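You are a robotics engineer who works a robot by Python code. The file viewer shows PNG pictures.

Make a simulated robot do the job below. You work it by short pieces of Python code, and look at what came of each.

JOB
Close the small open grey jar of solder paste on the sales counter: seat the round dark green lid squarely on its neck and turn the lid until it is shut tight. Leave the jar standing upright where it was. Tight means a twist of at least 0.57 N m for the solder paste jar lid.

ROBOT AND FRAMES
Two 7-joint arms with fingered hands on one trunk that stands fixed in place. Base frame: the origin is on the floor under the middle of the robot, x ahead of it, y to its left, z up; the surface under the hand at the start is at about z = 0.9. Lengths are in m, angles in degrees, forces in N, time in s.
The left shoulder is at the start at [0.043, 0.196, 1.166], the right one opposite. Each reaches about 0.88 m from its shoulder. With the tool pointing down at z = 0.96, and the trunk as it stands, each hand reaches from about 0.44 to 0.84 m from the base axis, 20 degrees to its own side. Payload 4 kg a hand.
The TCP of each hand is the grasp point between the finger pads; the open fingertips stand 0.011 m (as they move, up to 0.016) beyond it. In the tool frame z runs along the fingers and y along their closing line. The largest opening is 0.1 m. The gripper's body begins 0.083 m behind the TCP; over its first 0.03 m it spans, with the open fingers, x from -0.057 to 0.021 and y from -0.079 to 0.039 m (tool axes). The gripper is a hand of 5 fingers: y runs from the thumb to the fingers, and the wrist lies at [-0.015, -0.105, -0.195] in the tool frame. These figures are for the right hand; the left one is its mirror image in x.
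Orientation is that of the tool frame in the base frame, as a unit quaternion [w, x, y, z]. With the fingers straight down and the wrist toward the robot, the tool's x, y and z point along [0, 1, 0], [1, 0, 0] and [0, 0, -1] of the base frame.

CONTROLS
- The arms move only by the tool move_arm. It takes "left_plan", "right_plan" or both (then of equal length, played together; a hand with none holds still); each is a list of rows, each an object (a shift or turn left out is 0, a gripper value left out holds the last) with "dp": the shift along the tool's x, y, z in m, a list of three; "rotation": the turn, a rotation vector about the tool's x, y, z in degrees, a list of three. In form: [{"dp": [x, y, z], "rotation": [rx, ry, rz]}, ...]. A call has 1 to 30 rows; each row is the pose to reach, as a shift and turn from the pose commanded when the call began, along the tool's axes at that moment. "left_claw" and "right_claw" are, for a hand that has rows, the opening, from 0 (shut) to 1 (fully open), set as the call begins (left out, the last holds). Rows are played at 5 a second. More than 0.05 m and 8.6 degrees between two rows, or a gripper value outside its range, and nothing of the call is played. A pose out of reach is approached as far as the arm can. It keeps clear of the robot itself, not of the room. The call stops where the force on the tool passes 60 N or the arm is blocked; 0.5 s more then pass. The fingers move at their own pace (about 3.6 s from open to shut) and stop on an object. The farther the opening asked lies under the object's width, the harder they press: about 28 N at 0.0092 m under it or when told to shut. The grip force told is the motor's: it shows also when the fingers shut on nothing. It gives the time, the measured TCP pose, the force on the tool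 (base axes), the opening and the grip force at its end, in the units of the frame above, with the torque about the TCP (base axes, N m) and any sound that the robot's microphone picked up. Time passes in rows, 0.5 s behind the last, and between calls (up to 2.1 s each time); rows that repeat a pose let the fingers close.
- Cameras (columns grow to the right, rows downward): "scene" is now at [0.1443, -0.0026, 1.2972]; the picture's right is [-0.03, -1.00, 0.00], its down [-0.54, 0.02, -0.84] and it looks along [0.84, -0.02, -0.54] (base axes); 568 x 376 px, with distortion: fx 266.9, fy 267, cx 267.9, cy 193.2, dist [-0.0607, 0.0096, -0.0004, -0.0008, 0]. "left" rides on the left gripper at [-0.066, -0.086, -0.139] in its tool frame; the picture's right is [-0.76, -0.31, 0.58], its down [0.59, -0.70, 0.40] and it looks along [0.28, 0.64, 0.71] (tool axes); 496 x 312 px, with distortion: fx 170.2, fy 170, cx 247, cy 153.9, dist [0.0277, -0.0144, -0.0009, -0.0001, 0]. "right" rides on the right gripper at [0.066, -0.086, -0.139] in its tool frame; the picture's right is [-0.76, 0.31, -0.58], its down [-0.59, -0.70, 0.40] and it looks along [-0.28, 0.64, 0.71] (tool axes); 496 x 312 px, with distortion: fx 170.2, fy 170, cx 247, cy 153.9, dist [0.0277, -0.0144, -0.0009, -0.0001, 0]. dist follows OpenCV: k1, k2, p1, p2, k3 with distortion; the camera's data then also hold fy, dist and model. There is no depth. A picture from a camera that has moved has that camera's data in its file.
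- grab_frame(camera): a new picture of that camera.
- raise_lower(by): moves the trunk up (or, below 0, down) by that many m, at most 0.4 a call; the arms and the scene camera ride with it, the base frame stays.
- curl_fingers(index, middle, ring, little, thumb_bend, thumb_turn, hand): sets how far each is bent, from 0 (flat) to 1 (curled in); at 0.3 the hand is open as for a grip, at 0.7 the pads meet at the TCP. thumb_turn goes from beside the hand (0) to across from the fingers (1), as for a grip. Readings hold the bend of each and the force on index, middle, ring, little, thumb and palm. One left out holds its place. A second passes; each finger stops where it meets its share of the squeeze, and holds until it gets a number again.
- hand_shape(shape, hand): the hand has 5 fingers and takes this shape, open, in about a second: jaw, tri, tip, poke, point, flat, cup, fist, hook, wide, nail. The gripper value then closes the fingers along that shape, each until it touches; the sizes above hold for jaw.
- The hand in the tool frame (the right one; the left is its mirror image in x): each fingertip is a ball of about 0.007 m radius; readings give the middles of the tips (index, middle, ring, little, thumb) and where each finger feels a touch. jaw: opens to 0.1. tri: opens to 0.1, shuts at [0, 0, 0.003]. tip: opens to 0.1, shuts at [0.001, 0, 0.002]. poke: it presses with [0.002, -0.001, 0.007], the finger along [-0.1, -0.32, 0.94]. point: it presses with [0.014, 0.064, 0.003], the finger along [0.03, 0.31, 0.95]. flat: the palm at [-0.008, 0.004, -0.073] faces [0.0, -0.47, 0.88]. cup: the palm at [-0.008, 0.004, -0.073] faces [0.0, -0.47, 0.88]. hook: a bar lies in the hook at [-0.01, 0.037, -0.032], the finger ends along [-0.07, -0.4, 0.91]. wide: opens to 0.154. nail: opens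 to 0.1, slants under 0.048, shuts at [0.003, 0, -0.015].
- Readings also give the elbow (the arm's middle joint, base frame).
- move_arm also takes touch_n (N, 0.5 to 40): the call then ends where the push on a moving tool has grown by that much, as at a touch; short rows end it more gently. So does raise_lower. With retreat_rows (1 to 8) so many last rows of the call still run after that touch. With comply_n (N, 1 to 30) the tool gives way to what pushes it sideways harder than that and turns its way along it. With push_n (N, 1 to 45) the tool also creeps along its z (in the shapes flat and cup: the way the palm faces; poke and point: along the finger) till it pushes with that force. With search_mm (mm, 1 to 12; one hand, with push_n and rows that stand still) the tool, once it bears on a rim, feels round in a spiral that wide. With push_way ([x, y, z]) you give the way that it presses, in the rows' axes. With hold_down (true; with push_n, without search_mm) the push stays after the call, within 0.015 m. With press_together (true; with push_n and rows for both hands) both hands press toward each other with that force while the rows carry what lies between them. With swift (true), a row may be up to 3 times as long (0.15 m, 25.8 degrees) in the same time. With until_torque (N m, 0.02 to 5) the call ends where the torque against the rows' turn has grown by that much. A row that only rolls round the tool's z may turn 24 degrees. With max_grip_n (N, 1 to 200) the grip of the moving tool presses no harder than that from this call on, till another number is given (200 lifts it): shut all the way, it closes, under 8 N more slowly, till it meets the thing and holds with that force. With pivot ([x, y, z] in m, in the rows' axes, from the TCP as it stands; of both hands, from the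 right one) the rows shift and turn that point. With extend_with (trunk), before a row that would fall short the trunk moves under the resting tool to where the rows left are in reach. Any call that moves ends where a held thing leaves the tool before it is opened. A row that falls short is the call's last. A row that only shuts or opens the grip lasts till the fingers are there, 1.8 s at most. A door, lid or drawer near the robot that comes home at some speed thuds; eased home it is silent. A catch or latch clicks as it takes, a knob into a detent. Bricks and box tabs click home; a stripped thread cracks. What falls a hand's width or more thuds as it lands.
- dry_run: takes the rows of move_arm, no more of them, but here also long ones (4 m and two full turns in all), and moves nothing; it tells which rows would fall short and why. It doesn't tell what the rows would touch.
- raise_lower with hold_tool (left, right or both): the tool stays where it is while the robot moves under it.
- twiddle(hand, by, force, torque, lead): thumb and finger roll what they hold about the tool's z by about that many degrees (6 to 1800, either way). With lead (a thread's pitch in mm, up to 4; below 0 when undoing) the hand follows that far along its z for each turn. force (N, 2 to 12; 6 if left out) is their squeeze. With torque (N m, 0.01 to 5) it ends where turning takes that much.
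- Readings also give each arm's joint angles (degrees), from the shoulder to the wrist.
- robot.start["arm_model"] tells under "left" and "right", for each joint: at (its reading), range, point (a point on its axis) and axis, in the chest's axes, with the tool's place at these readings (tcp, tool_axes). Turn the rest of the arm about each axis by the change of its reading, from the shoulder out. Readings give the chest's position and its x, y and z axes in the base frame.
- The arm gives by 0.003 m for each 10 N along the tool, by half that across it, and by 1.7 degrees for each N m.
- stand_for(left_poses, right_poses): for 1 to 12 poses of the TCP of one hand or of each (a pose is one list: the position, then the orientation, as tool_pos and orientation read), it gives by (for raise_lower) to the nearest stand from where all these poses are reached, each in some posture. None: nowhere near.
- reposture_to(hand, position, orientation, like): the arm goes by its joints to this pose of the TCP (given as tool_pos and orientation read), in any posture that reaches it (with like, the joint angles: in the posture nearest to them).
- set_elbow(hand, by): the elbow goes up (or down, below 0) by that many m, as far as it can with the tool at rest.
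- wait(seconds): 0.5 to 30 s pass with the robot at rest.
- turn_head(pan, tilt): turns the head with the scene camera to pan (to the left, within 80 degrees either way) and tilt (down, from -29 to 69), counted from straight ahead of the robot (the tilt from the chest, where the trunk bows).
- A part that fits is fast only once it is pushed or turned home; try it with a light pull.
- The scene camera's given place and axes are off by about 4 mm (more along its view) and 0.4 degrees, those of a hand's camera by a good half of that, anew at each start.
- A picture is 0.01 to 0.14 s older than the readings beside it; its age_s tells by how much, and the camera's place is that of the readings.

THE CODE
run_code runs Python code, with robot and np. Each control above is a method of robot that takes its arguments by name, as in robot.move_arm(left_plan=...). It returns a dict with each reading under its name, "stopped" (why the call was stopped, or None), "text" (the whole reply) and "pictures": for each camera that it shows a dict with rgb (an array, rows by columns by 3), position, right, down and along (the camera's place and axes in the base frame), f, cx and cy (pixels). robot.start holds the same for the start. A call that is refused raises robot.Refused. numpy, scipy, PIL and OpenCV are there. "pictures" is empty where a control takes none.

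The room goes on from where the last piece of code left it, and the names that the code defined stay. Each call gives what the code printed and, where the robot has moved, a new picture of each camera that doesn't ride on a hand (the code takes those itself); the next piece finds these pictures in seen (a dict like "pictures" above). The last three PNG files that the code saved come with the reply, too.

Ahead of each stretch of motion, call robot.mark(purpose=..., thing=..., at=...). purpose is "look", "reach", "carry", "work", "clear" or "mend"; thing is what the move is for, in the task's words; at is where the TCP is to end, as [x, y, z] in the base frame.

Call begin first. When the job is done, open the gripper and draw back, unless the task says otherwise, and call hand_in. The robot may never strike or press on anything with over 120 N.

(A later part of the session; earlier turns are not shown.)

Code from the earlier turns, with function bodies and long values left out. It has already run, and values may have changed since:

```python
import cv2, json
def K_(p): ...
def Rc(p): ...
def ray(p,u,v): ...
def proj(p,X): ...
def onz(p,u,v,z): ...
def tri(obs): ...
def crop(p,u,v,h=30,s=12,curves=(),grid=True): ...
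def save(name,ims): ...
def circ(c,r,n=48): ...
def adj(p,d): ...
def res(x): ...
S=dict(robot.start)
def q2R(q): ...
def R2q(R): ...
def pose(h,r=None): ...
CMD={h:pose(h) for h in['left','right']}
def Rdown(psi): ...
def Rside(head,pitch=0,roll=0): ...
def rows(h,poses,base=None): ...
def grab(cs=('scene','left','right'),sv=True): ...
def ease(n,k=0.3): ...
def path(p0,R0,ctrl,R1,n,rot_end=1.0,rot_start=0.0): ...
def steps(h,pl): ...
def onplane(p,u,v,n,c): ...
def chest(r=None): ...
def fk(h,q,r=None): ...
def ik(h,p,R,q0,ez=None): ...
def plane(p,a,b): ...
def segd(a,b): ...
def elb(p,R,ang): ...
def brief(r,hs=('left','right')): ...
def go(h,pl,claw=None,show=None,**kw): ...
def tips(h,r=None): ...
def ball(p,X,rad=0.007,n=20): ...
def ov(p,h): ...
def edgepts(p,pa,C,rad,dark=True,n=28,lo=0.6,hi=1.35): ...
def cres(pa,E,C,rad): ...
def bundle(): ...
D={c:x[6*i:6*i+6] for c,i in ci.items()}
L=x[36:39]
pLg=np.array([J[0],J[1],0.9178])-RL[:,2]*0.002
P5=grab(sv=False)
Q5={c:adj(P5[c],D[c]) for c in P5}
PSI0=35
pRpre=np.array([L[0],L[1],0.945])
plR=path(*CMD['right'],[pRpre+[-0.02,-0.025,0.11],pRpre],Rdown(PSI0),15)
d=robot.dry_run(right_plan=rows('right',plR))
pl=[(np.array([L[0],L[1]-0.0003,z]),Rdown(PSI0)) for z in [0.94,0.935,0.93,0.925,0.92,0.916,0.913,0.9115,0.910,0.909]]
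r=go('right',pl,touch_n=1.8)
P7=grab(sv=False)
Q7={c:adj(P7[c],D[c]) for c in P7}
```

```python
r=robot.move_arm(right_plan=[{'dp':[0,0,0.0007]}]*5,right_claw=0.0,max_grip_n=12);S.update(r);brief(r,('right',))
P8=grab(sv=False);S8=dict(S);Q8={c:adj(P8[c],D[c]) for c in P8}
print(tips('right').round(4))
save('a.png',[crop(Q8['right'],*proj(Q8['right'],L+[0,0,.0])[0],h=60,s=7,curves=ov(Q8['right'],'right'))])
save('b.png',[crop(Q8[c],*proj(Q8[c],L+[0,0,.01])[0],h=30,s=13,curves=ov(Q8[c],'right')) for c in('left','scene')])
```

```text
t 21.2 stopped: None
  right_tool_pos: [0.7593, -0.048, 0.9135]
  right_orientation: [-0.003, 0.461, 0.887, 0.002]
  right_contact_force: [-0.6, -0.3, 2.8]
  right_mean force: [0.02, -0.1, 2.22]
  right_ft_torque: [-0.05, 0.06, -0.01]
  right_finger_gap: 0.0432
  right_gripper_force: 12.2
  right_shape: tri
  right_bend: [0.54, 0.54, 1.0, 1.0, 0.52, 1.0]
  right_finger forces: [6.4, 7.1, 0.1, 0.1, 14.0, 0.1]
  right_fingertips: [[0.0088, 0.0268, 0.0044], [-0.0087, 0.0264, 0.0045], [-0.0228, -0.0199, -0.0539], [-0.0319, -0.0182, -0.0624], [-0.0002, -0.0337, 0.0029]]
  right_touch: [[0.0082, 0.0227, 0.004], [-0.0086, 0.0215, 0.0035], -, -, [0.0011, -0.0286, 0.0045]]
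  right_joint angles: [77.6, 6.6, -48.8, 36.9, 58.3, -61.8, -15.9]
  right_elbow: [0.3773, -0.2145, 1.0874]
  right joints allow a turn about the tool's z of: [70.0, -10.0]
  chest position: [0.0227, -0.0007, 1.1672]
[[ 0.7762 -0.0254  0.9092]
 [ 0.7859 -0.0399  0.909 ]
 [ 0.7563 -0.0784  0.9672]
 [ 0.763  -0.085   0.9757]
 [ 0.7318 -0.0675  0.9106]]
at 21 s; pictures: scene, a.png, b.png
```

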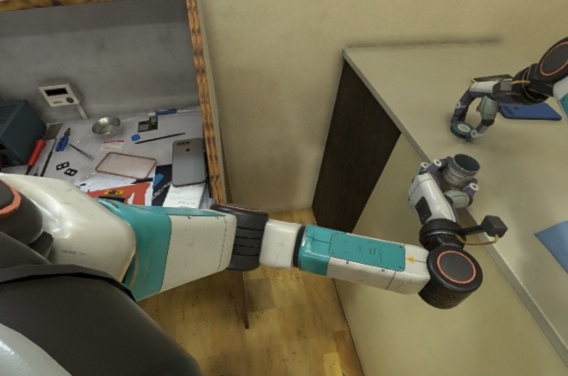

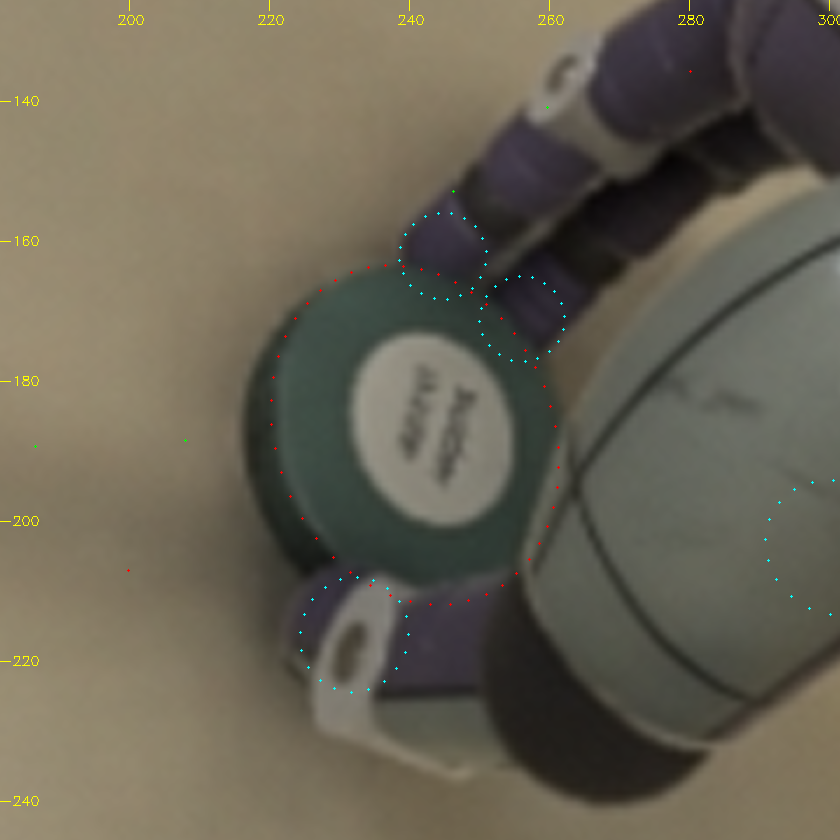

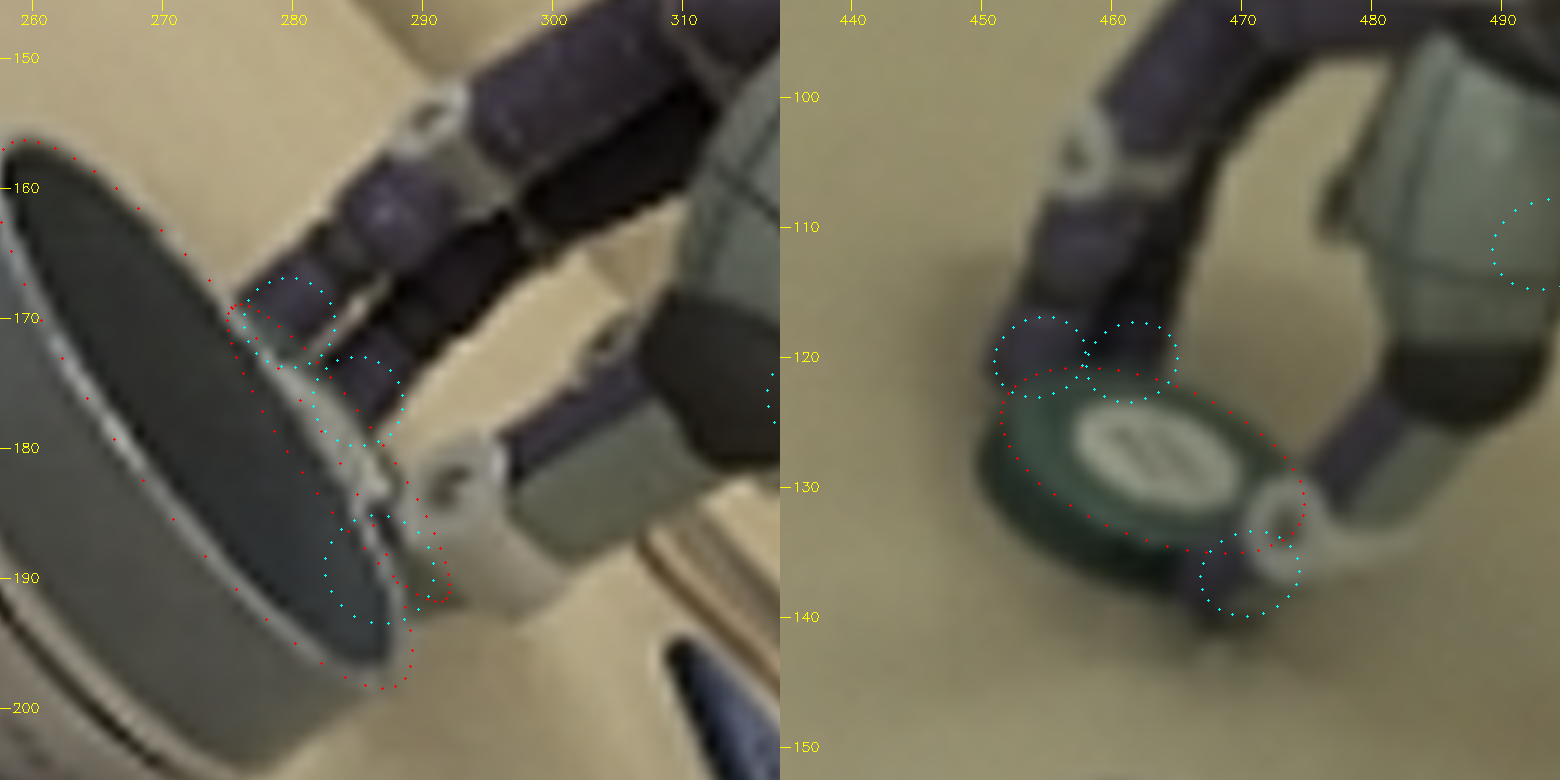

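```python
CMD['right']=(np.array([L[0],L[1]-0.0003,0.911]),Rdown(PSI0))
off=np.array([0,-0.0022,0.0])
Jn=np.array([0.5912,-0.0626,0.9432])
PSI1=125
def at(psi,z,c=None): 
    c=Jn if c is None else c
    R=Rdown(psi);return (np.array([c[0],c[1],z])-R@off,R)
pe=at(PSI1,0.967)[0]
p0=CMD['right'][0]
plC=path(*CMD['right'],[p0+[0,0,0.09],pe+[0.02,0,0.05],pe+[0,0,0.03],pe],Rdown(PSI1),20,rot_start=0.2,rot_end=0.97)
print(steps('right',plC));print(np.array([p for p,R in plC]).round(3))
turn=[at(PSI1,0.947)]+[at(a,0.946) for a in np.arange(PSI1-25,-101,-25)]
print(robot.dry_run(right_plan=rows('right',plC+turn))['text'])
q=np.array(S['right_joint angles'])
for p,R in plC+turn:
    q=ik('right',p,R,q);print(q.round(0),fk('right',q)[2][3].round(3))
```

```text
(np.float64(0.019761976056952714), np.float64(7.460624481901096))
[[ 0.758 -0.048  0.916]
 [ 0.757 -0.049  0.925]
 [ 0.754 -0.049  0.936]
 [ 0.747 -0.049  0.949]
 [ 0.735 -0.05   0.962]
 [ 0.72  -0.052  0.975]
 [ 0.703 -0.053  0.984]
 [ 0.685 -0.054  0.991]
 [ 0.667 -0.056  0.996]
 [ 0.65  -0.057  0.998]
 [ 0.635 -0.058  0.999]
 [ 0.622 -0.059  0.998]
 [ 0.611 -0.06   0.995]
 [ 0.602 -0.06   0.991]
 [ 0.596 -0.061  0.986]
 [ 0.592 -0.061  0.981]
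 [ 0.591 -0.061  0.976]
 [ 0.59  -0.061  0.972]
 [ 0.59  -0.061  0.969]
 [ 0.59  -0.061  0.967]]
every row is in reach
right fingertips at the last pose, as now bent (base frame): [[0.594, -0.092, 0.944], [0.577, -0.088, 0.944], [0.571, -0.04, 1.001], [0.561, -0.041, 1.01], [0.596, -0.03, 0.945]]
[ 78.   7. -49.  37.  58. -62. -16.] [ 0.377 -0.214  1.087]
[ 78.   7. -49.  38.  58. -63. -15.] [ 0.377 -0.217  1.089]
[ 78.   8. -49.  41.  58. -65. -13.] [ 0.377 -0.223  1.09 ]
[ 78.  10. -49.  46.  57. -67. -10.] [ 0.376 -0.233  1.089]
[ 78.  12. -49.  52.  57. -70.  -7.] [ 0.373 -0.247  1.086]
[ 77.  14. -48.  56.  60. -72. -11.] [ 0.371 -0.26   1.084]
[ 77.  16. -47.  59.  65. -75. -17.] [ 0.368 -0.27   1.083]
[ 76.  17. -46.  62.  69. -79. -23.] [ 0.366 -0.279  1.081]
[ 76.  19. -45.  64.  73. -82. -29.] [ 0.363 -0.286  1.079]
[ 75.  19. -44.  66.  77. -85. -35.] [ 0.362 -0.29   1.077]
[ 75.  20. -44.  66.  80. -88. -41.] [ 0.361 -0.293  1.076]
[ 75.  20. -44.  66.  83. -91. -48.] [ 0.36  -0.293  1.075]
[ 75.  19. -44.  65.  86. -95. -54.] [ 0.361 -0.29   1.076]
[ 75.  18. -44.  63.  88. -98. -61.] [ 0.363 -0.285  1.077]
[  76.   17.  -45.   60.   89. -101.  -68.] [ 0.366 -0.278  1.079]
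[  77.   16.  -46.   57.   90. -104.  -75.] [ 0.369 -0.269  1.083]
[  77.   14.  -47.   54.   91. -107.  -81.] [ 0.371 -0.261  1.087]
[  78.   13.  -48.   51.   91. -108.  -86.] [ 0.374 -0.253  1.09 ]
[  78.   13.  -48.   50.   91. -109.  -87.] [ 0.374 -0.251  1.091]
[  78.   13.  -48.   50.   91. -109.  -87.] [ 0.374 -0.251  1.09 ]
[  76.   13.  -48.   50.   90. -107.  -89.] [ 0.371 -0.251  1.08 ]
[ 69.  20. -44.  67.  86. -95. -62.] [ 0.35  -0.293  1.046]
[ 63.  24. -41.  82.  75. -86. -34.] [ 0.328 -0.32   1.019]
[ 59.  26. -39.  93.  59. -83.  -6.] [ 0.313 -0.328  0.999]
[ 56.  23. -40. 101.  40. -89.  21.] [ 0.309 -0.316  0.984]
[  56.   19.  -41.  102.   24. -100.   44.] [ 0.315 -0.288  0.976]
[  57.   12.  -43.   98.   11. -113.   62.] [ 0.325 -0.249  0.977]
[  59.    5.  -43.   89.    1. -124.   79.] [ 0.335 -0.206  0.985]
[  62.   -2.  -40.   76.   -7. -133.   95.] [ 0.343 -0.164  1.001]
[  66.   -9.  -33.   60.  -11. -138.  113.] [ 0.349 -0.126  1.026]
at 21 s; pictures: scene
```

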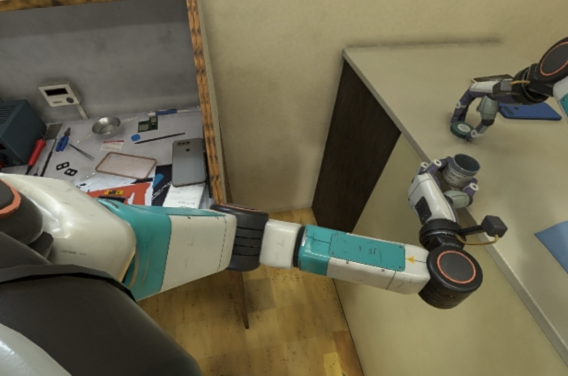

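```python
robot.mark(purpose='carry',thing='dark green lid',at=at(PSI1,0.949)[0].tolist())
r=go('right',plC,show=('left','right'))
def look(n=1):
    Pn=grab(sv=False);return Pn,{c:adj(Pn[c],D[c]) for c in Pn}
P9,Q9=look();S9=dict(S)
def ov2(pa,Lc):
    return [(circ(Jn,.0238),(255,0,0)),(circ(Lc,.0255),(255,255,0)),(circ(Lc-[0,0,.010],.0255),(0,255,0))]+[(ball(pa,X),(0,255,255)) for X in tips('right')[[0,1,4]]]
Lc=np.array([Jn[0],Jn[1],0.967-0.002])
save('a.png',[crop(Q9[c],*proj(Q9[c],Jn+[0,0,.01])[0],h=45,s=9,curves=ov2(Q9[c],Lc)) for c in('left','right')])
save('b.png',[crop(Q9[c],*proj(Q9[c],Jn+[0,0,.01])[0],h=36,s=11,curves=ov2(Q9[c],Lc)) for c in('scene',)])
```

```text
t 26.4 stopped: None
  left_tool_pos: [0.5901, -0.0588, 0.9173]
  left_orientation: [0.685, 0.124, 0.708, -0.12]
  left_contact_force: [-0.4, -0.7, -0.3]
  left_ft_torque: [0.0, 0.02, -0.01]
  left_finger_gap: 0.0322
  left_gripper_force: 28.3
  left_shape: tri
  left_bend: [0.56, 0.56, 1.0, 1.0, 0.55, 1.0]
  left_finger forces: [14.1, 12.6, 0.1, 0.0, 26.8, 0.0]
  left_fingertips: [[-0.0086, 0.0246, 0.003], [0.0096, 0.0235, 0.0039], [0.0232, -0.019, -0.0553], [0.032, -0.0168, -0.0617], [0.0004, -0.0302, 0.003]]
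  left_touch: [[-0.0093, 0.0196, 0.0008], [0.01, 0.0199, 0.0033], -, -, [0.0, -0.0263, 0.0035]]
  left_joint angles: [40.9, 6.4, -71.6, 91.6, -51.7, -89.7, 171.6]
  left_elbow: [0.2558, 0.205, 0.895]
  right_tool_pos: [0.5877, -0.0602, 0.97]
  right_orientation: [-0.004, -0.3, 0.954, 0.001]
  right_contact_force: [0.2, 0.4, 0.0]
  right_ft_torque: [-0.03, 0.0, -0.02]
  right_finger_gap: 0.0429
  right_gripper_force: 11.6
  right_shape: tri
  right_bend: [0.55, 0.55, 1.0, 1.0, 0.52, 1.0]
  right_finger forces: [5.8, 6.7, 0.1, 0.0, 11.8, 0.1]
  right_fingertips: [[0.0088, 0.0268, 0.0044], [-0.0087, 0.0264, 0.0045], [-0.023, -0.0185, -0.0539], [-0.0319, -0.0182, -0.0624], [0.0005, -0.0333, 0.0032]]
  right_touch: [[0.0084, 0.0221, 0.0041], [-0.0077, 0.0221, 0.0042], -, -, [0.0003, -0.0294, 0.0046]]
  right_joint angles: [79.2, 14.3, -51.8, 51.6, 94.8, -107.1, -86.0]
  right_elbow: [0.3755, -0.2593, 1.0958]
  right joints allow a turn about the tool's z of: [270.0, -30.0]
  chest position: [0.0225, -0.0001, 1.1669]
at 26 s; pictures: scene, a.png, b.png
```

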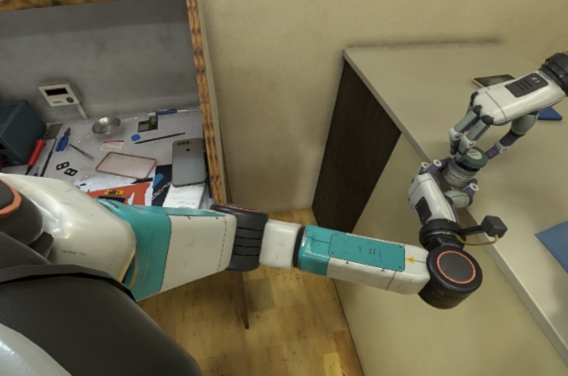

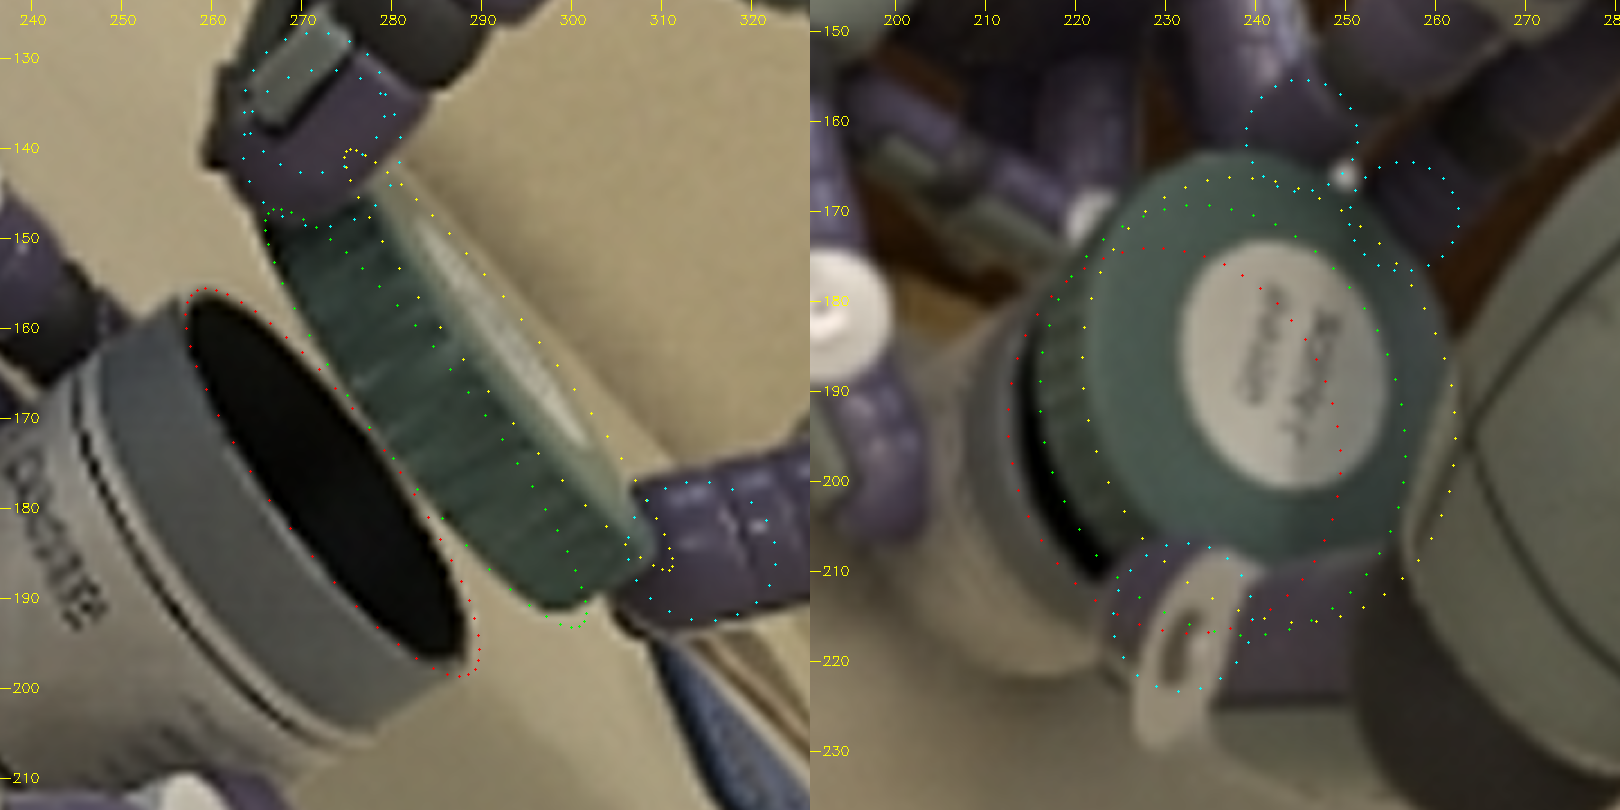

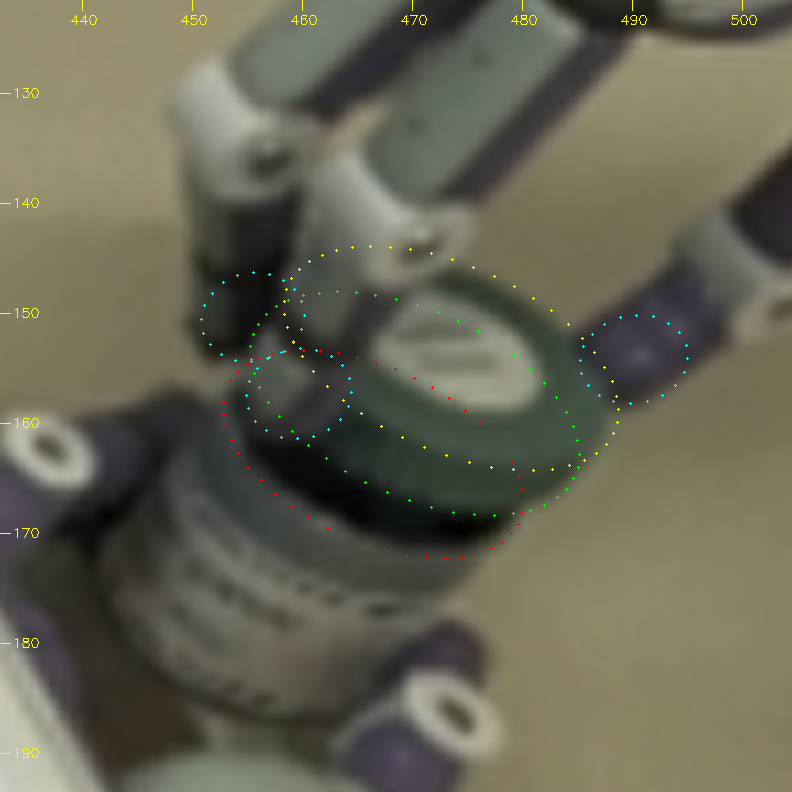

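```python
def rect(pa,C,w=0.042,z0=0.885,z1=0.995,s=8000,marks=(0,.024,-.024,.0255,-.0255)):
    d=np.array(C[:2])-np.array(pa['position'][:2]);d/=np.linalg.norm(d);u=np.array([d[1],-d[0],0])
    a=np.arange(-w,w,1/s);z=np.arange(z1,z0,-1/s);A,Z=np.meshgrid(a,z)
    X=np.array([C[0],C[1],0])+A.ravel()[:,None]*u+Z.ravel()[:,None]*np.array([0,0,1.])
    q=proj(pa,X).reshape(*A.shape,2).astype(np.float32)
    im=cv2.remap(pa['rgb'],q[...,0],q[...,1],cv2.INTER_CUBIC);im=(255*(im/255.)**0.7).astype(np.uint8)
    for m in marks:
        xx=int(round((m+w)*s));im[::6,xx]=(255,0,0)
    for zz in np.arange(np.ceil(z0*100)/100,z1,0.01):
        y=int((z1-zz)*s);cv2.line(im,(0,y),(12,y),(255,255,0),1);cv2.putText(im,'%.2f'%zz,(14,y+4),0,0.4,(255,255,0),1)
    for m in range(-40,41,10):
        xx=int((m/1000+w)*s);cv2.line(im,(xx,0),(xx,10),(255,255,0),1);cv2.putText(im,str(m),(xx-10,22),0,0.4,(255,255,0),1)
    print('right =',u.round(3));return im
save('a.png',[rect(Q9[c],Jn,z0=0.875,z1=1.0) for c in('left','right')])
EL9={c:edgepts(P9[c],Q9[c],tri([(Q9['left'],292.2,161),(Q9['right'],243,187)])[0],0.0148,dark=False,lo=0.75,hi=1.5,n=24) for c in('left','right')}
print(tri([(Q9['left'],292.2,161),(Q9['right'],243,187)]))
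```

```text
right = [ 0.185 -0.983  0.   ]
right = [ 0.998 -0.061  0.   ]
(array([ 0.5889425 , -0.06167499,  0.96553922]), [np.float64(2.819456072221934e-05), np.float64(2.8194560722118095e-05)])
at 26 s; pictures: a.png
```

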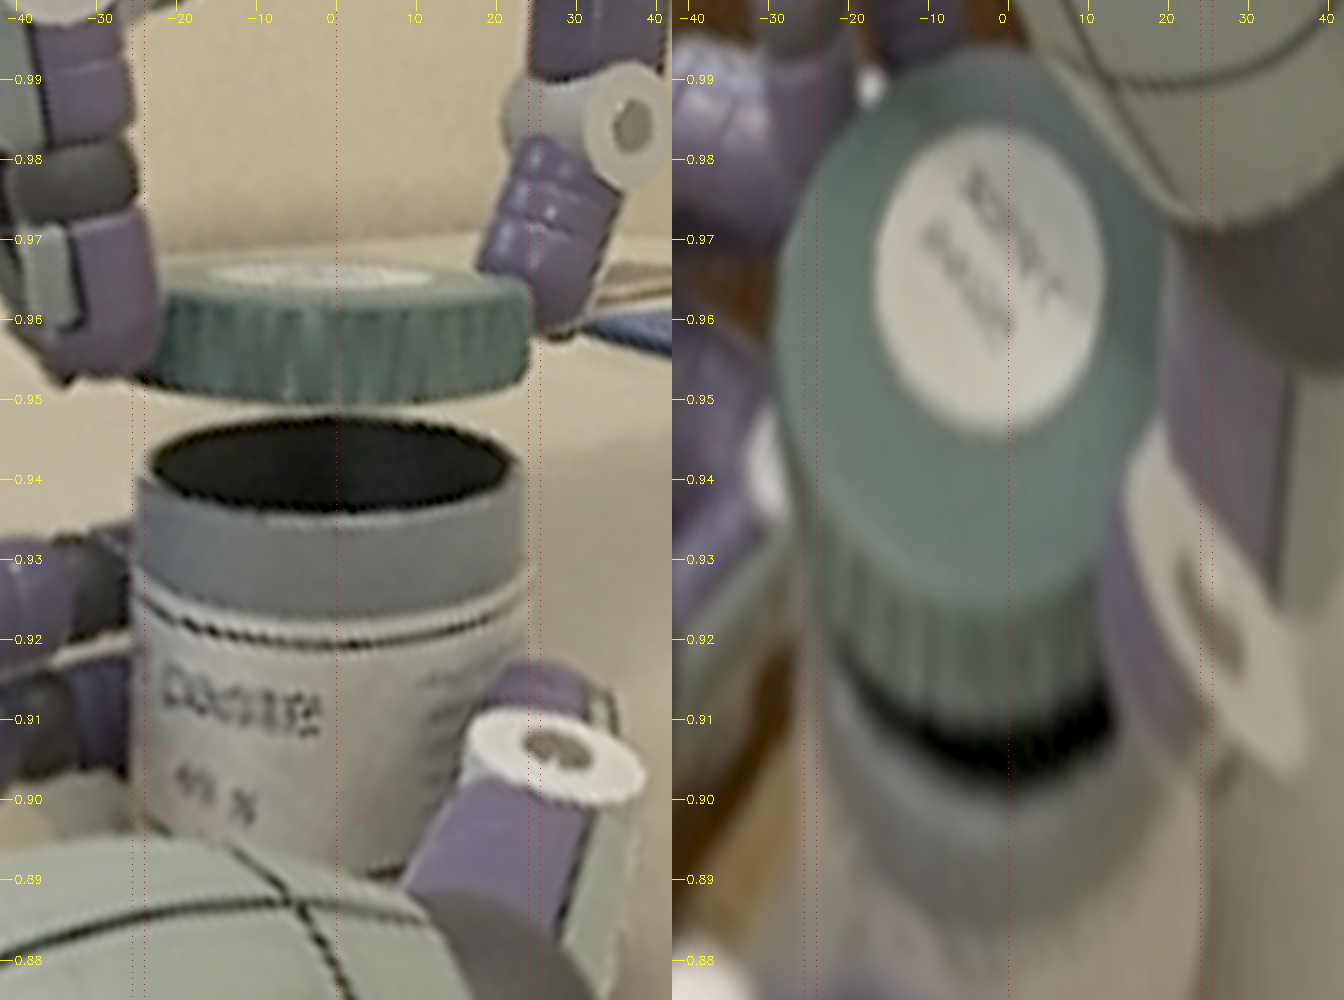

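```python
p0,R0=CMD['right'];dl=np.array([0.00125,-0.0011,0])
zs=[0.003,0.006,0.009,0.011,0.0125,0.014,0.0155,0.017,0.0185,0.020,0.0215,0.023]
pl=[(p0+dl*min(1,(i+1)/2)-[0,0,z],R0) for i,z in enumerate(zs)]
r=go('right',pl,touch_n=3,show=('left','right'))
P10,Q10=look();S10=dict(S)
save('a.png',[rect(Q10[c],Jn,z0=0.875,z1=1.0) for c in('left','right','scene')])
```

```text
t 28.3 stopped: stopped in row 7 (right hand): the force on the tool changed by as much as was asked; the commanded pose now lies on the row's line, as far along as the tool got
  left_tool_pos: [0.59, -0.0588, 0.9172]
  left_orientation: [0.685, 0.124, 0.708, -0.12]
  left_contact_force: [-0.1, -0.6, 1.1]
  left_ft_torque: [-0.04, -0.01, 0.02]
  left_finger_gap: 0.0322
  left_gripper_force: 28.2
  left_shape: tri
  left_bend: [0.56, 0.56, 1.0, 1.0, 0.55, 1.0]
  left_finger forces: [14.2, 12.7, 0.1, 0.0, 26.8, 0.0]
  left_fingertips: [[-0.0086, 0.0246, 0.003], [0.0096, 0.0235, 0.0039], [0.0232, -0.019, -0.0553], [0.032, -0.0168, -0.0617], [0.0004, -0.0302, 0.003]]
  left_touch: [[-0.008, 0.0199, 0.0002], [0.0099, 0.0203, 0.0025], -, -, [-0.0006, -0.0258, 0.0041]]
  left_joint angles: [41.0, 6.4, -71.6, 91.5, -51.7, -89.7, 171.6]
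  left_elbow: [0.2558, 0.205, 0.895]
  right_tool_pos: [0.5889, -0.0601, 0.9571]
  right_orientation: [-0.002, -0.3, 0.954, -0.001]
  right_contact_force: [0.1, 0.6, 1.1]
  right_ft_torque: [-0.05, -0.03, 0.01]
  right_finger_gap: 0.0426
  right_gripper_force: 11.2
  right_shape: tri
  right_bend: [0.55, 0.55, 1.0, 1.0, 0.52, 1.0]
  right_finger forces: [5.9, 6.6, 0.1, 0.1, 11.9, 0.0]
  right_fingertips: [[0.0088, 0.0268, 0.0044], [-0.0087, 0.0264, 0.0045], [-0.023, -0.0189, -0.0547], [-0.0319, -0.0182, -0.0624], [0.0005, -0.0337, 0.0039]]
  right_touch: [[0.0081, 0.0229, 0.0039], [-0.0077, 0.0221, 0.0037], -, -, [0.0007, -0.0291, 0.0061]]
  right_joint angles: [78.4, 14.2, -52.0, 51.1, 94.0, -106.4, -87.2]
  right_elbow: [0.3758, -0.2564, 1.0886]
  right joints allow a turn about the tool's z of: [270.0, -30.0]
  chest position: [0.0223, -0.0, 1.1669]
  stopped in row 7 (right hand): the force on the tool changed by as much as was asked; the commanded pose now lies on the row's line, as far along as the tool got
right = [ 0.185 -0.983  0.   ]
right = [ 0.999 -0.047  0.   ]
right = [-0.213 -0.977  0.   ]
at 28 s; pictures: scene
```

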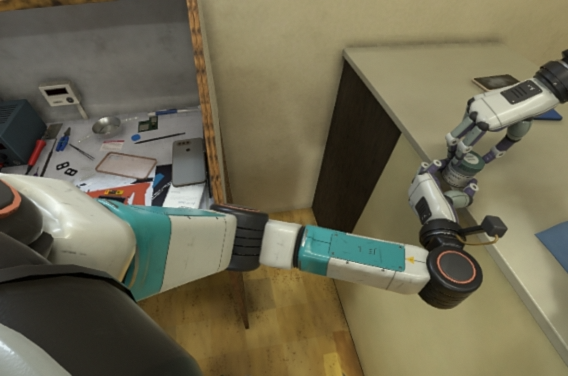

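View /workdir/runs/start0/a.png

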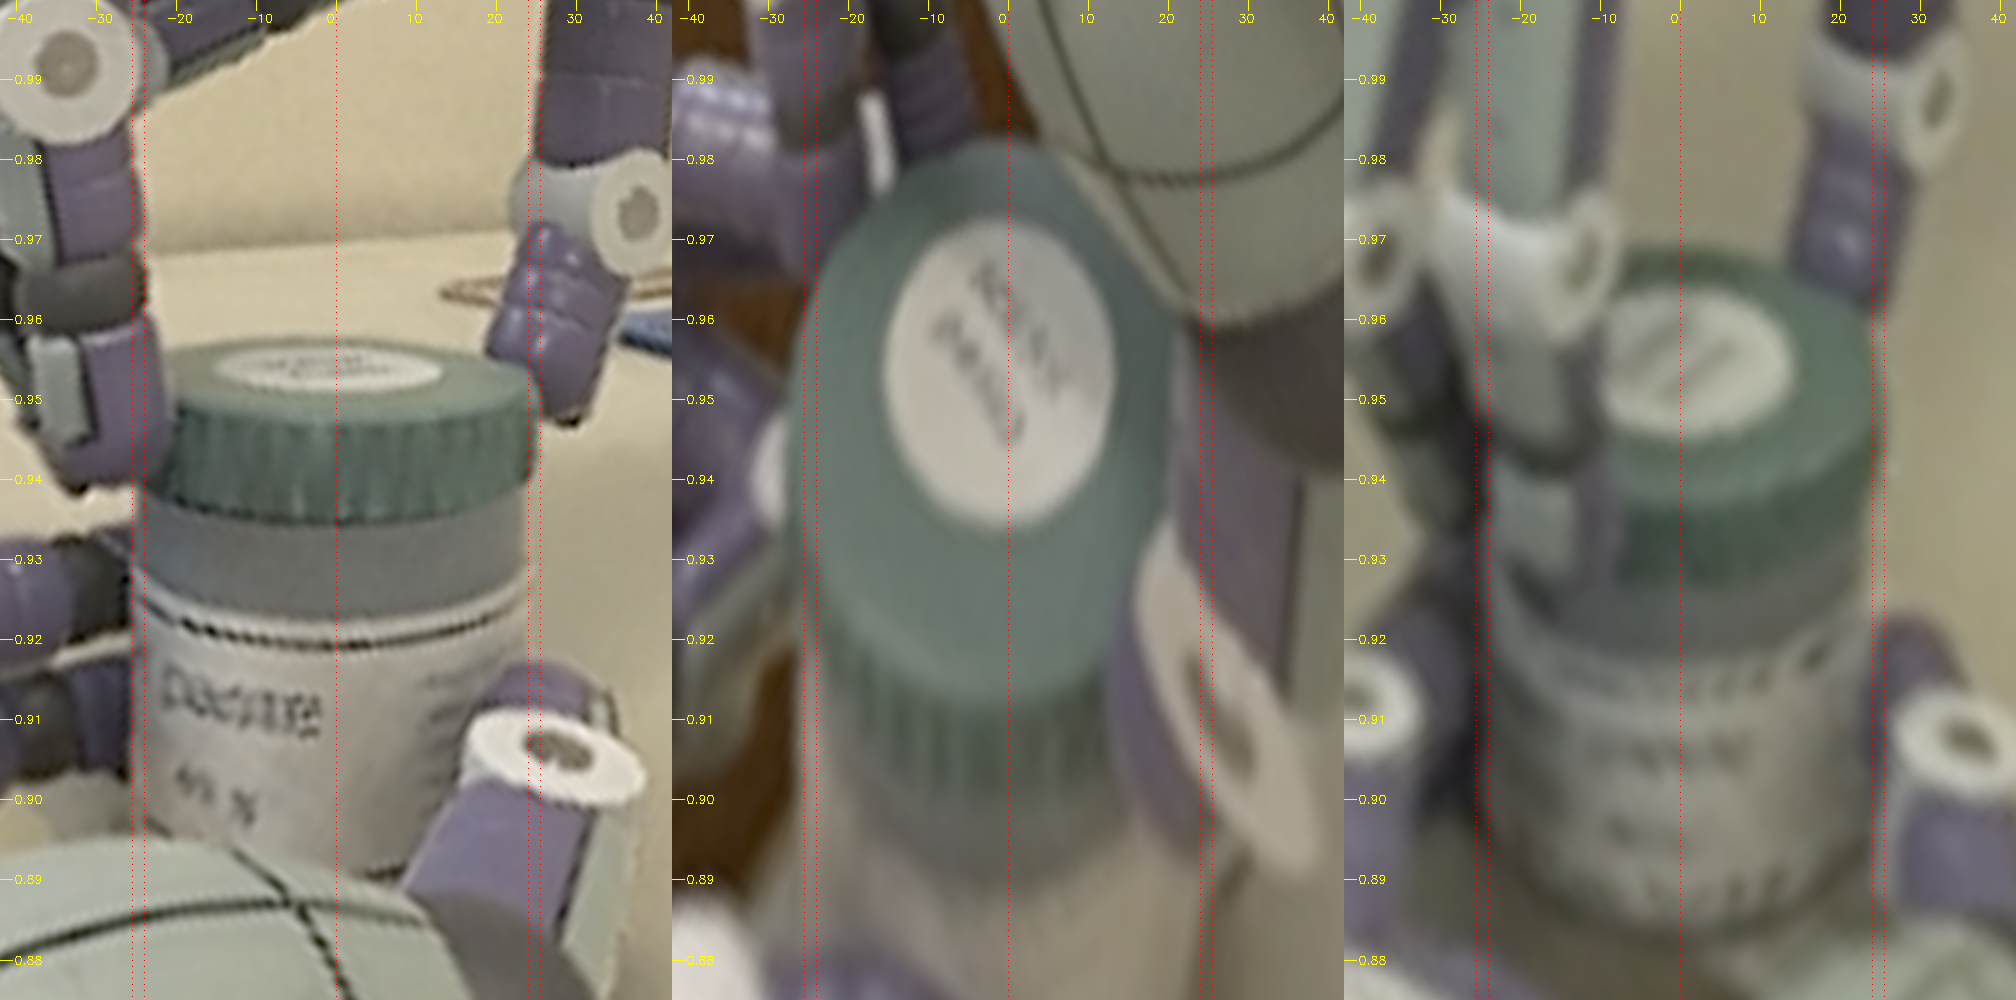

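```python
robot.mark(purpose='work',thing='dark green lid (seat it on the neck)',at=at(PSI1,0.951)[0].tolist())
r=robot.move_arm(right_plan=[{'dp':[0,0,0]}]*4,push_n=7,search_mm=3);S.update(r);brief(r)
P11,Q11=look();S11=dict(S)
save('a.png',[rect(Q11[c],Jn,z0=0.875,z1=0.99,s=6000) for c in('left','right','scene')])
```

```text
t 46.1 stopped: None
  left_tool_pos: [0.5897, -0.0579, 0.9171]
  left_orientation: [0.684, 0.124, 0.709, -0.12]
  left_contact_force: [1.6, 0.7, 0.4]
  left_mean force: [-0.71, 0.42, 0.01]
  left_ft_torque: [0.05, 0.04, 0.02]
  left_finger_gap: 0.0323
  left_gripper_force: 27.7
  left_shape: tri
  left_bend: [0.57, 0.57, 1.0, 1.0, 0.55, 1.0]
  left_finger forces: [14.7, 13.3, 0.1, 0.1, 26.8, 0.0]
  left_fingertips: [[-0.0086, 0.0246, 0.003], [0.0072, 0.0237, 0.0024], [0.0232, -0.019, -0.0553], [0.032, -0.0168, -0.0617], [-0.0003, -0.0312, 0.0029]]
  left_touch: [[-0.0093, 0.0199, 0.003], [0.0079, 0.0197, 0.0024], -, -, [-0.0012, -0.0256, 0.0047]]
  left_joint angles: [40.7, 6.2, -71.2, 91.4, -51.9, -89.4, 171.4]
  left_elbow: [0.2529, 0.205, 0.8915]
  right_tool_pos: [0.5909, -0.0611, 0.9558]
  right_orientation: [0.0, -0.301, 0.954, 0.0]
  right_contact_force: [-1.2, 0.2, 3.8]
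  right_mean force: [0.67, -0.42, 4.27]
  right_ft_torque: [0.02, 0.01, 0.01]
  right_finger_gap: 0.0412
  right_gripper_force: 12.0
  right_shape: tri
  right_bend: [0.54, 0.55, 1.0, 1.0, 0.54, 1.0]
  right_finger forces: [6.6, 6.9, 0.0, 0.0, 12.8, 0.1]
  right_fingertips: [[0.0088, 0.0268, 0.0044], [-0.0087, 0.0264, 0.0045], [-0.023, -0.0189, -0.0547], [-0.0319, -0.0182, -0.0624], [0.0016, -0.0335, 0.0031]]
  right_touch: [[0.0079, 0.0217, 0.005], [-0.0081, 0.022, 0.0052], -, -, [0.0005, -0.0275, 0.0036]]
  right_joint angles: [77.7, 13.6, -50.3, 50.5, 92.3, -106.9, -88.0]
  right_elbow: [0.3753, -0.2549, 1.0851]
  right joints allow a turn about the tool's z of: [270.0, -30.0]
  the right tool went since the first touch: [0.0015, -0.0005, 0.0019]
  chest position: [0.0225, -0.0, 1.1669]
right = [ 0.187 -0.982  0.   ]
right = [ 0.999 -0.036  0.   ]
right = [-0.213 -0.977  0.   ]
at 46 s; pictures: scene, a.png
```

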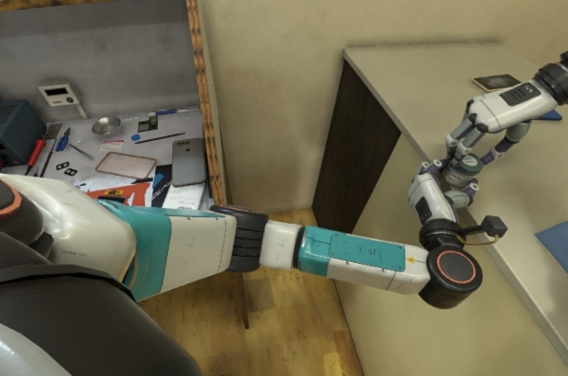

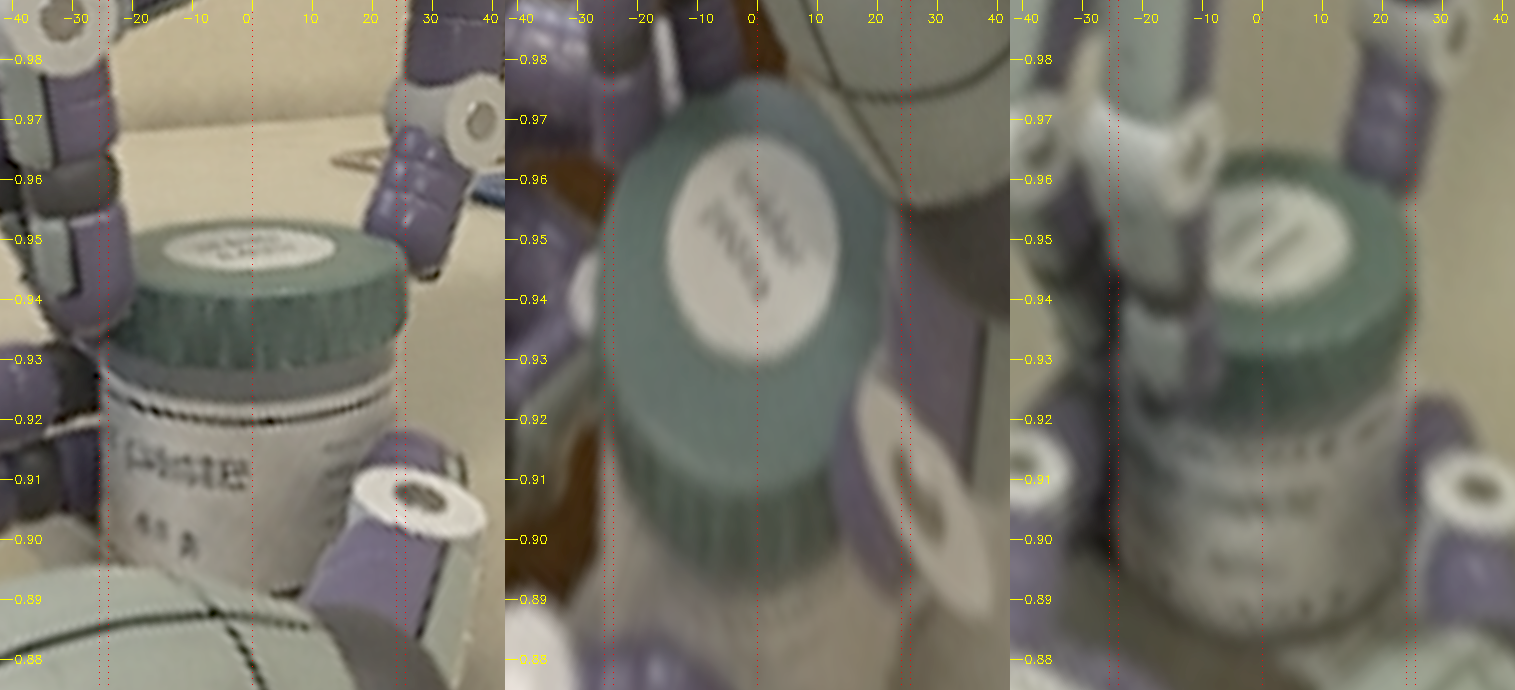

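```python
robot.mark(purpose='work',thing='dark green lid (screw it on)',at=[float(v) for v in S['right_tool_pos']])
ang=np.r_[4,np.arange(11,204,8)]
r=robot.move_arm(right_plan=[{'rotation':[0,0,float(a)]} for a in ang],pivot=[0,-0.0022,0],push_n=3,until_torque=0.3);S.update(r);brief(r)
def psi(r=None):
    R=pose('right',r)[1];return np.degrees(np.arctan2(R[1,1],R[0,1]))
print('psi',psi())
P12,Q12=look();S12=dict(S)
save('a.png',[rect(Q12[c],Jn,z0=0.875,z1=0.99,s=6000) for c in('left','right','scene')])
```

```text
t 51.8 stopped: None
  left_tool_pos: [0.5903, -0.0591, 0.919]
  left_orientation: [0.684, 0.125, 0.709, -0.12]
  left_contact_force: [2.4, 0.8, -0.3]
  left_ft_torque: [-0.02, 0.05, -0.05]
  left_finger_gap: 0.0324
  left_gripper_force: 28.0
  left_shape: tri
  left_bend: [0.57, 0.56, 1.0, 1.0, 0.55, 1.0]
  left_finger forces: [15.3, 13.3, 0.0, 0.0, 26.2, 0.0]
  left_fingertips: [[-0.0086, 0.0246, 0.003], [0.0101, 0.0245, 0.0046], [0.0232, -0.019, -0.0553], [0.032, -0.0168, -0.0617], [0.0002, -0.0299, 0.0026]]
  left_touch: [[-0.0088, 0.0204, 0.002], [0.0092, 0.0198, 0.0022], -, -, [-0.0001, -0.0262, 0.0045]]
  left_joint angles: [40.6, 6.2, -71.1, 91.5, -52.0, -89.2, 171.3]
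  left_elbow: [0.2529, 0.205, 0.8915]
  right_tool_pos: [0.5927, -0.067, 0.9523]
  right_orientation: [0.003, 0.994, 0.106, 0.003]
  right_contact_force: [-1.9, -1.7, 2.2]
  right_ft_torque: [0.04, -0.01, 0.03]
  right_finger_gap: 0.0407
  right_gripper_force: 11.7
  right_shape: tri
  right_bend: [0.55, 0.55, 1.0, 1.0, 0.53, 1.0]
  right_finger forces: [5.6, 7.0, 0.0, 0.0, 11.9, 0.1]
  right_fingertips: [[0.0097, 0.0266, 0.0034], [-0.0087, 0.0264, 0.0045], [-0.023, -0.0189, -0.0547], [-0.0319, -0.0182, -0.0624], [-0.0005, -0.0328, 0.0031]]
  right_touch: [[0.0074, 0.0208, 0.0054], [-0.0085, 0.0217, 0.0044], -, -, [0.0, -0.0278, 0.0046]]
  right_joint angles: [93.2, 11.4, -91.3, 74.8, 64.0, -116.3, 135.7]
  right_elbow: [0.3867, -0.2355, 1.1554]
  right joints allow a turn about the tool's z of: [60.0, -230.0]
  chest position: [0.0223, -0.0, 1.1669]
psi -77.8269922056557
right = [ 0.191 -0.982  0.   ]
right = [-0.896  0.444  0.   ]
right = [-0.213 -0.977  0.   ]
at 52 s; pictures: scene, a.png
```

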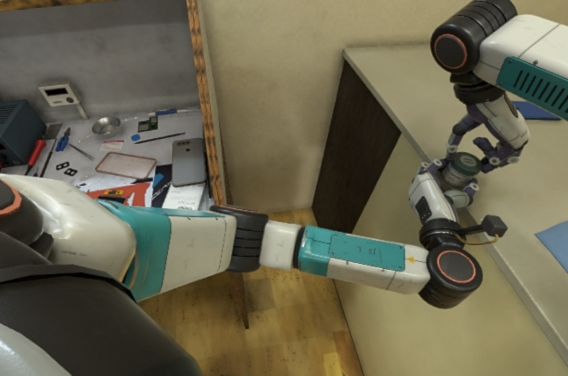

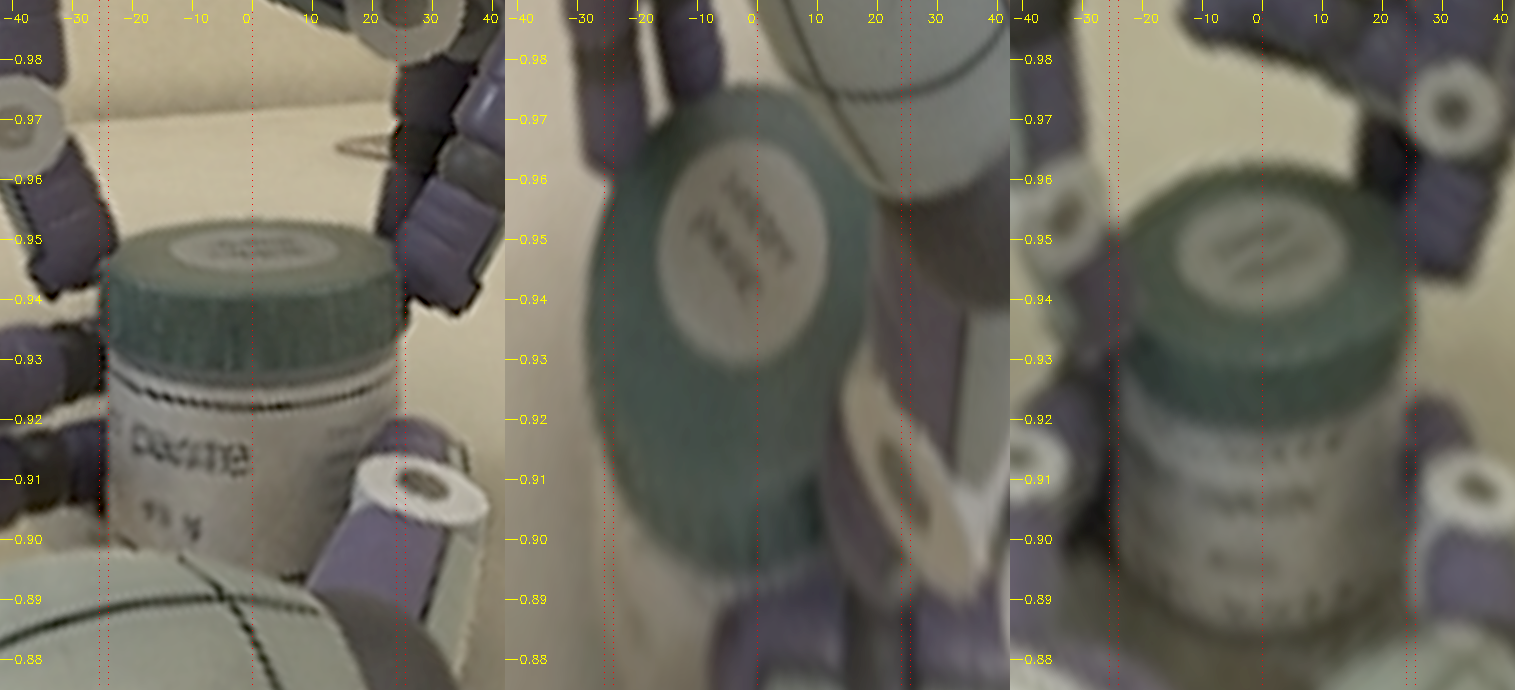

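```python
robot.mark(purpose='reach',thing='dark green lid (new grip to turn on)',at=[0.5905,-0.061,0.95])
back=(ease(12,0.2)*198);print(np.diff(np.r_[0,back]).max())
pl=[{'dp':[0,0,0]}]+[{'rotation':[0,0,-float(a)]} for a in back]
print(robot.dry_run(right_plan=pl)['text'])
try:
    r=robot.move_arm(right_plan=pl,right_claw=0.68,pivot=[0,-0.0022,0]);S.update(r);brief(r)
    print('psi',psi())
    P13,Q13=look();S13=dict(S)
    save('a.png',[rect(Q13[c],Jn,z0=0.875,z1=0.99,s=5200,w=0.052) for c in('left','right','scene')])
except robot.Refused as e: print('refused',e)
```

```text
19.285714285714306
every row is in reach
right fingertips at the last pose, as now bent (base frame): [[0.573, -0.047, 0.948], [0.588, -0.038, 0.948], [0.623, -0.07, 1.007], [0.63, -0.064, 1.014], [0.61, -0.094, 0.949]]
t 56.3 stopped: None
  left_tool_pos: [0.5886, -0.0599, 0.9184]
  left_orientation: [0.685, 0.125, 0.708, -0.119]
  left_contact_force: [-0.6, -0.4, 2.7]
  left_ft_torque: [0.08, -0.01, 0.01]
  left_finger_gap: 0.0326
  left_gripper_force: 27.6
  left_shape: tri
  left_bend: [0.56, 0.57, 1.0, 1.0, 0.55, 1.0]
  left_finger forces: [14.6, 11.6, 0.0, 0.1, 26.2, 0.1]
  left_fingertips: [[-0.0073, 0.0238, 0.0041], [0.0101, 0.0245, 0.0046], [0.0232, -0.019, -0.0553], [0.032, -0.0168, -0.0617], [-0.0009, -0.0309, 0.0034]]
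  left_touch: [[-0.008, 0.0202, 0.003], [0.0097, 0.02, 0.0024], -, -, [-0.0013, -0.0257, 0.0039]]
  left_joint angles: [40.5, 6.2, -71.1, 91.4, -52.2, -89.4, 171.3]
  left_elbow: [0.2512, 0.2062, 0.8938]
  right_tool_pos: [0.5922, -0.0602, 0.9534]
  right_orientation: [0.0, -0.257, 0.966, 0.001]
  right_contact_force: [0.5, 0.0, 0.1]
  right_ft_torque: [0.0, 0.02, -0.02]
  right_finger_gap: 0.0689
  right_gripper_force: 0.0
  right_shape: tri
  right_bend: [0.42, 0.43, 0.94, 0.96, 0.43, 0.99]
  right_finger forces: [0.0, 0.0, 0.0, 0.1, 0.0, 0.0]
  right_fingertips: [[0.0094, 0.0412, 0.004], [-0.0079, 0.0411, 0.0044], [-0.0245, -0.0171, -0.0405], [-0.0324, -0.016, -0.049], [-0.0002, -0.0423, 0.0027]]
  right_joint angles: [89.6, 21.0, -82.8, 54.2, 120.2, -89.5, -86.6]
  right_elbow: [0.3752, -0.2893, 1.1392]
  right joints allow a turn about the tool's z of: [260.0, -40.0]
  chest position: [0.0234, -0.0004, 1.1671]
psi 119.7964030026819
right = [ 0.188 -0.982  0.   ]
right = [ 0.991 -0.135  0.   ]
right = [-0.213 -0.977  0.   ]
at 56 s; pictures: scene, a.png
```

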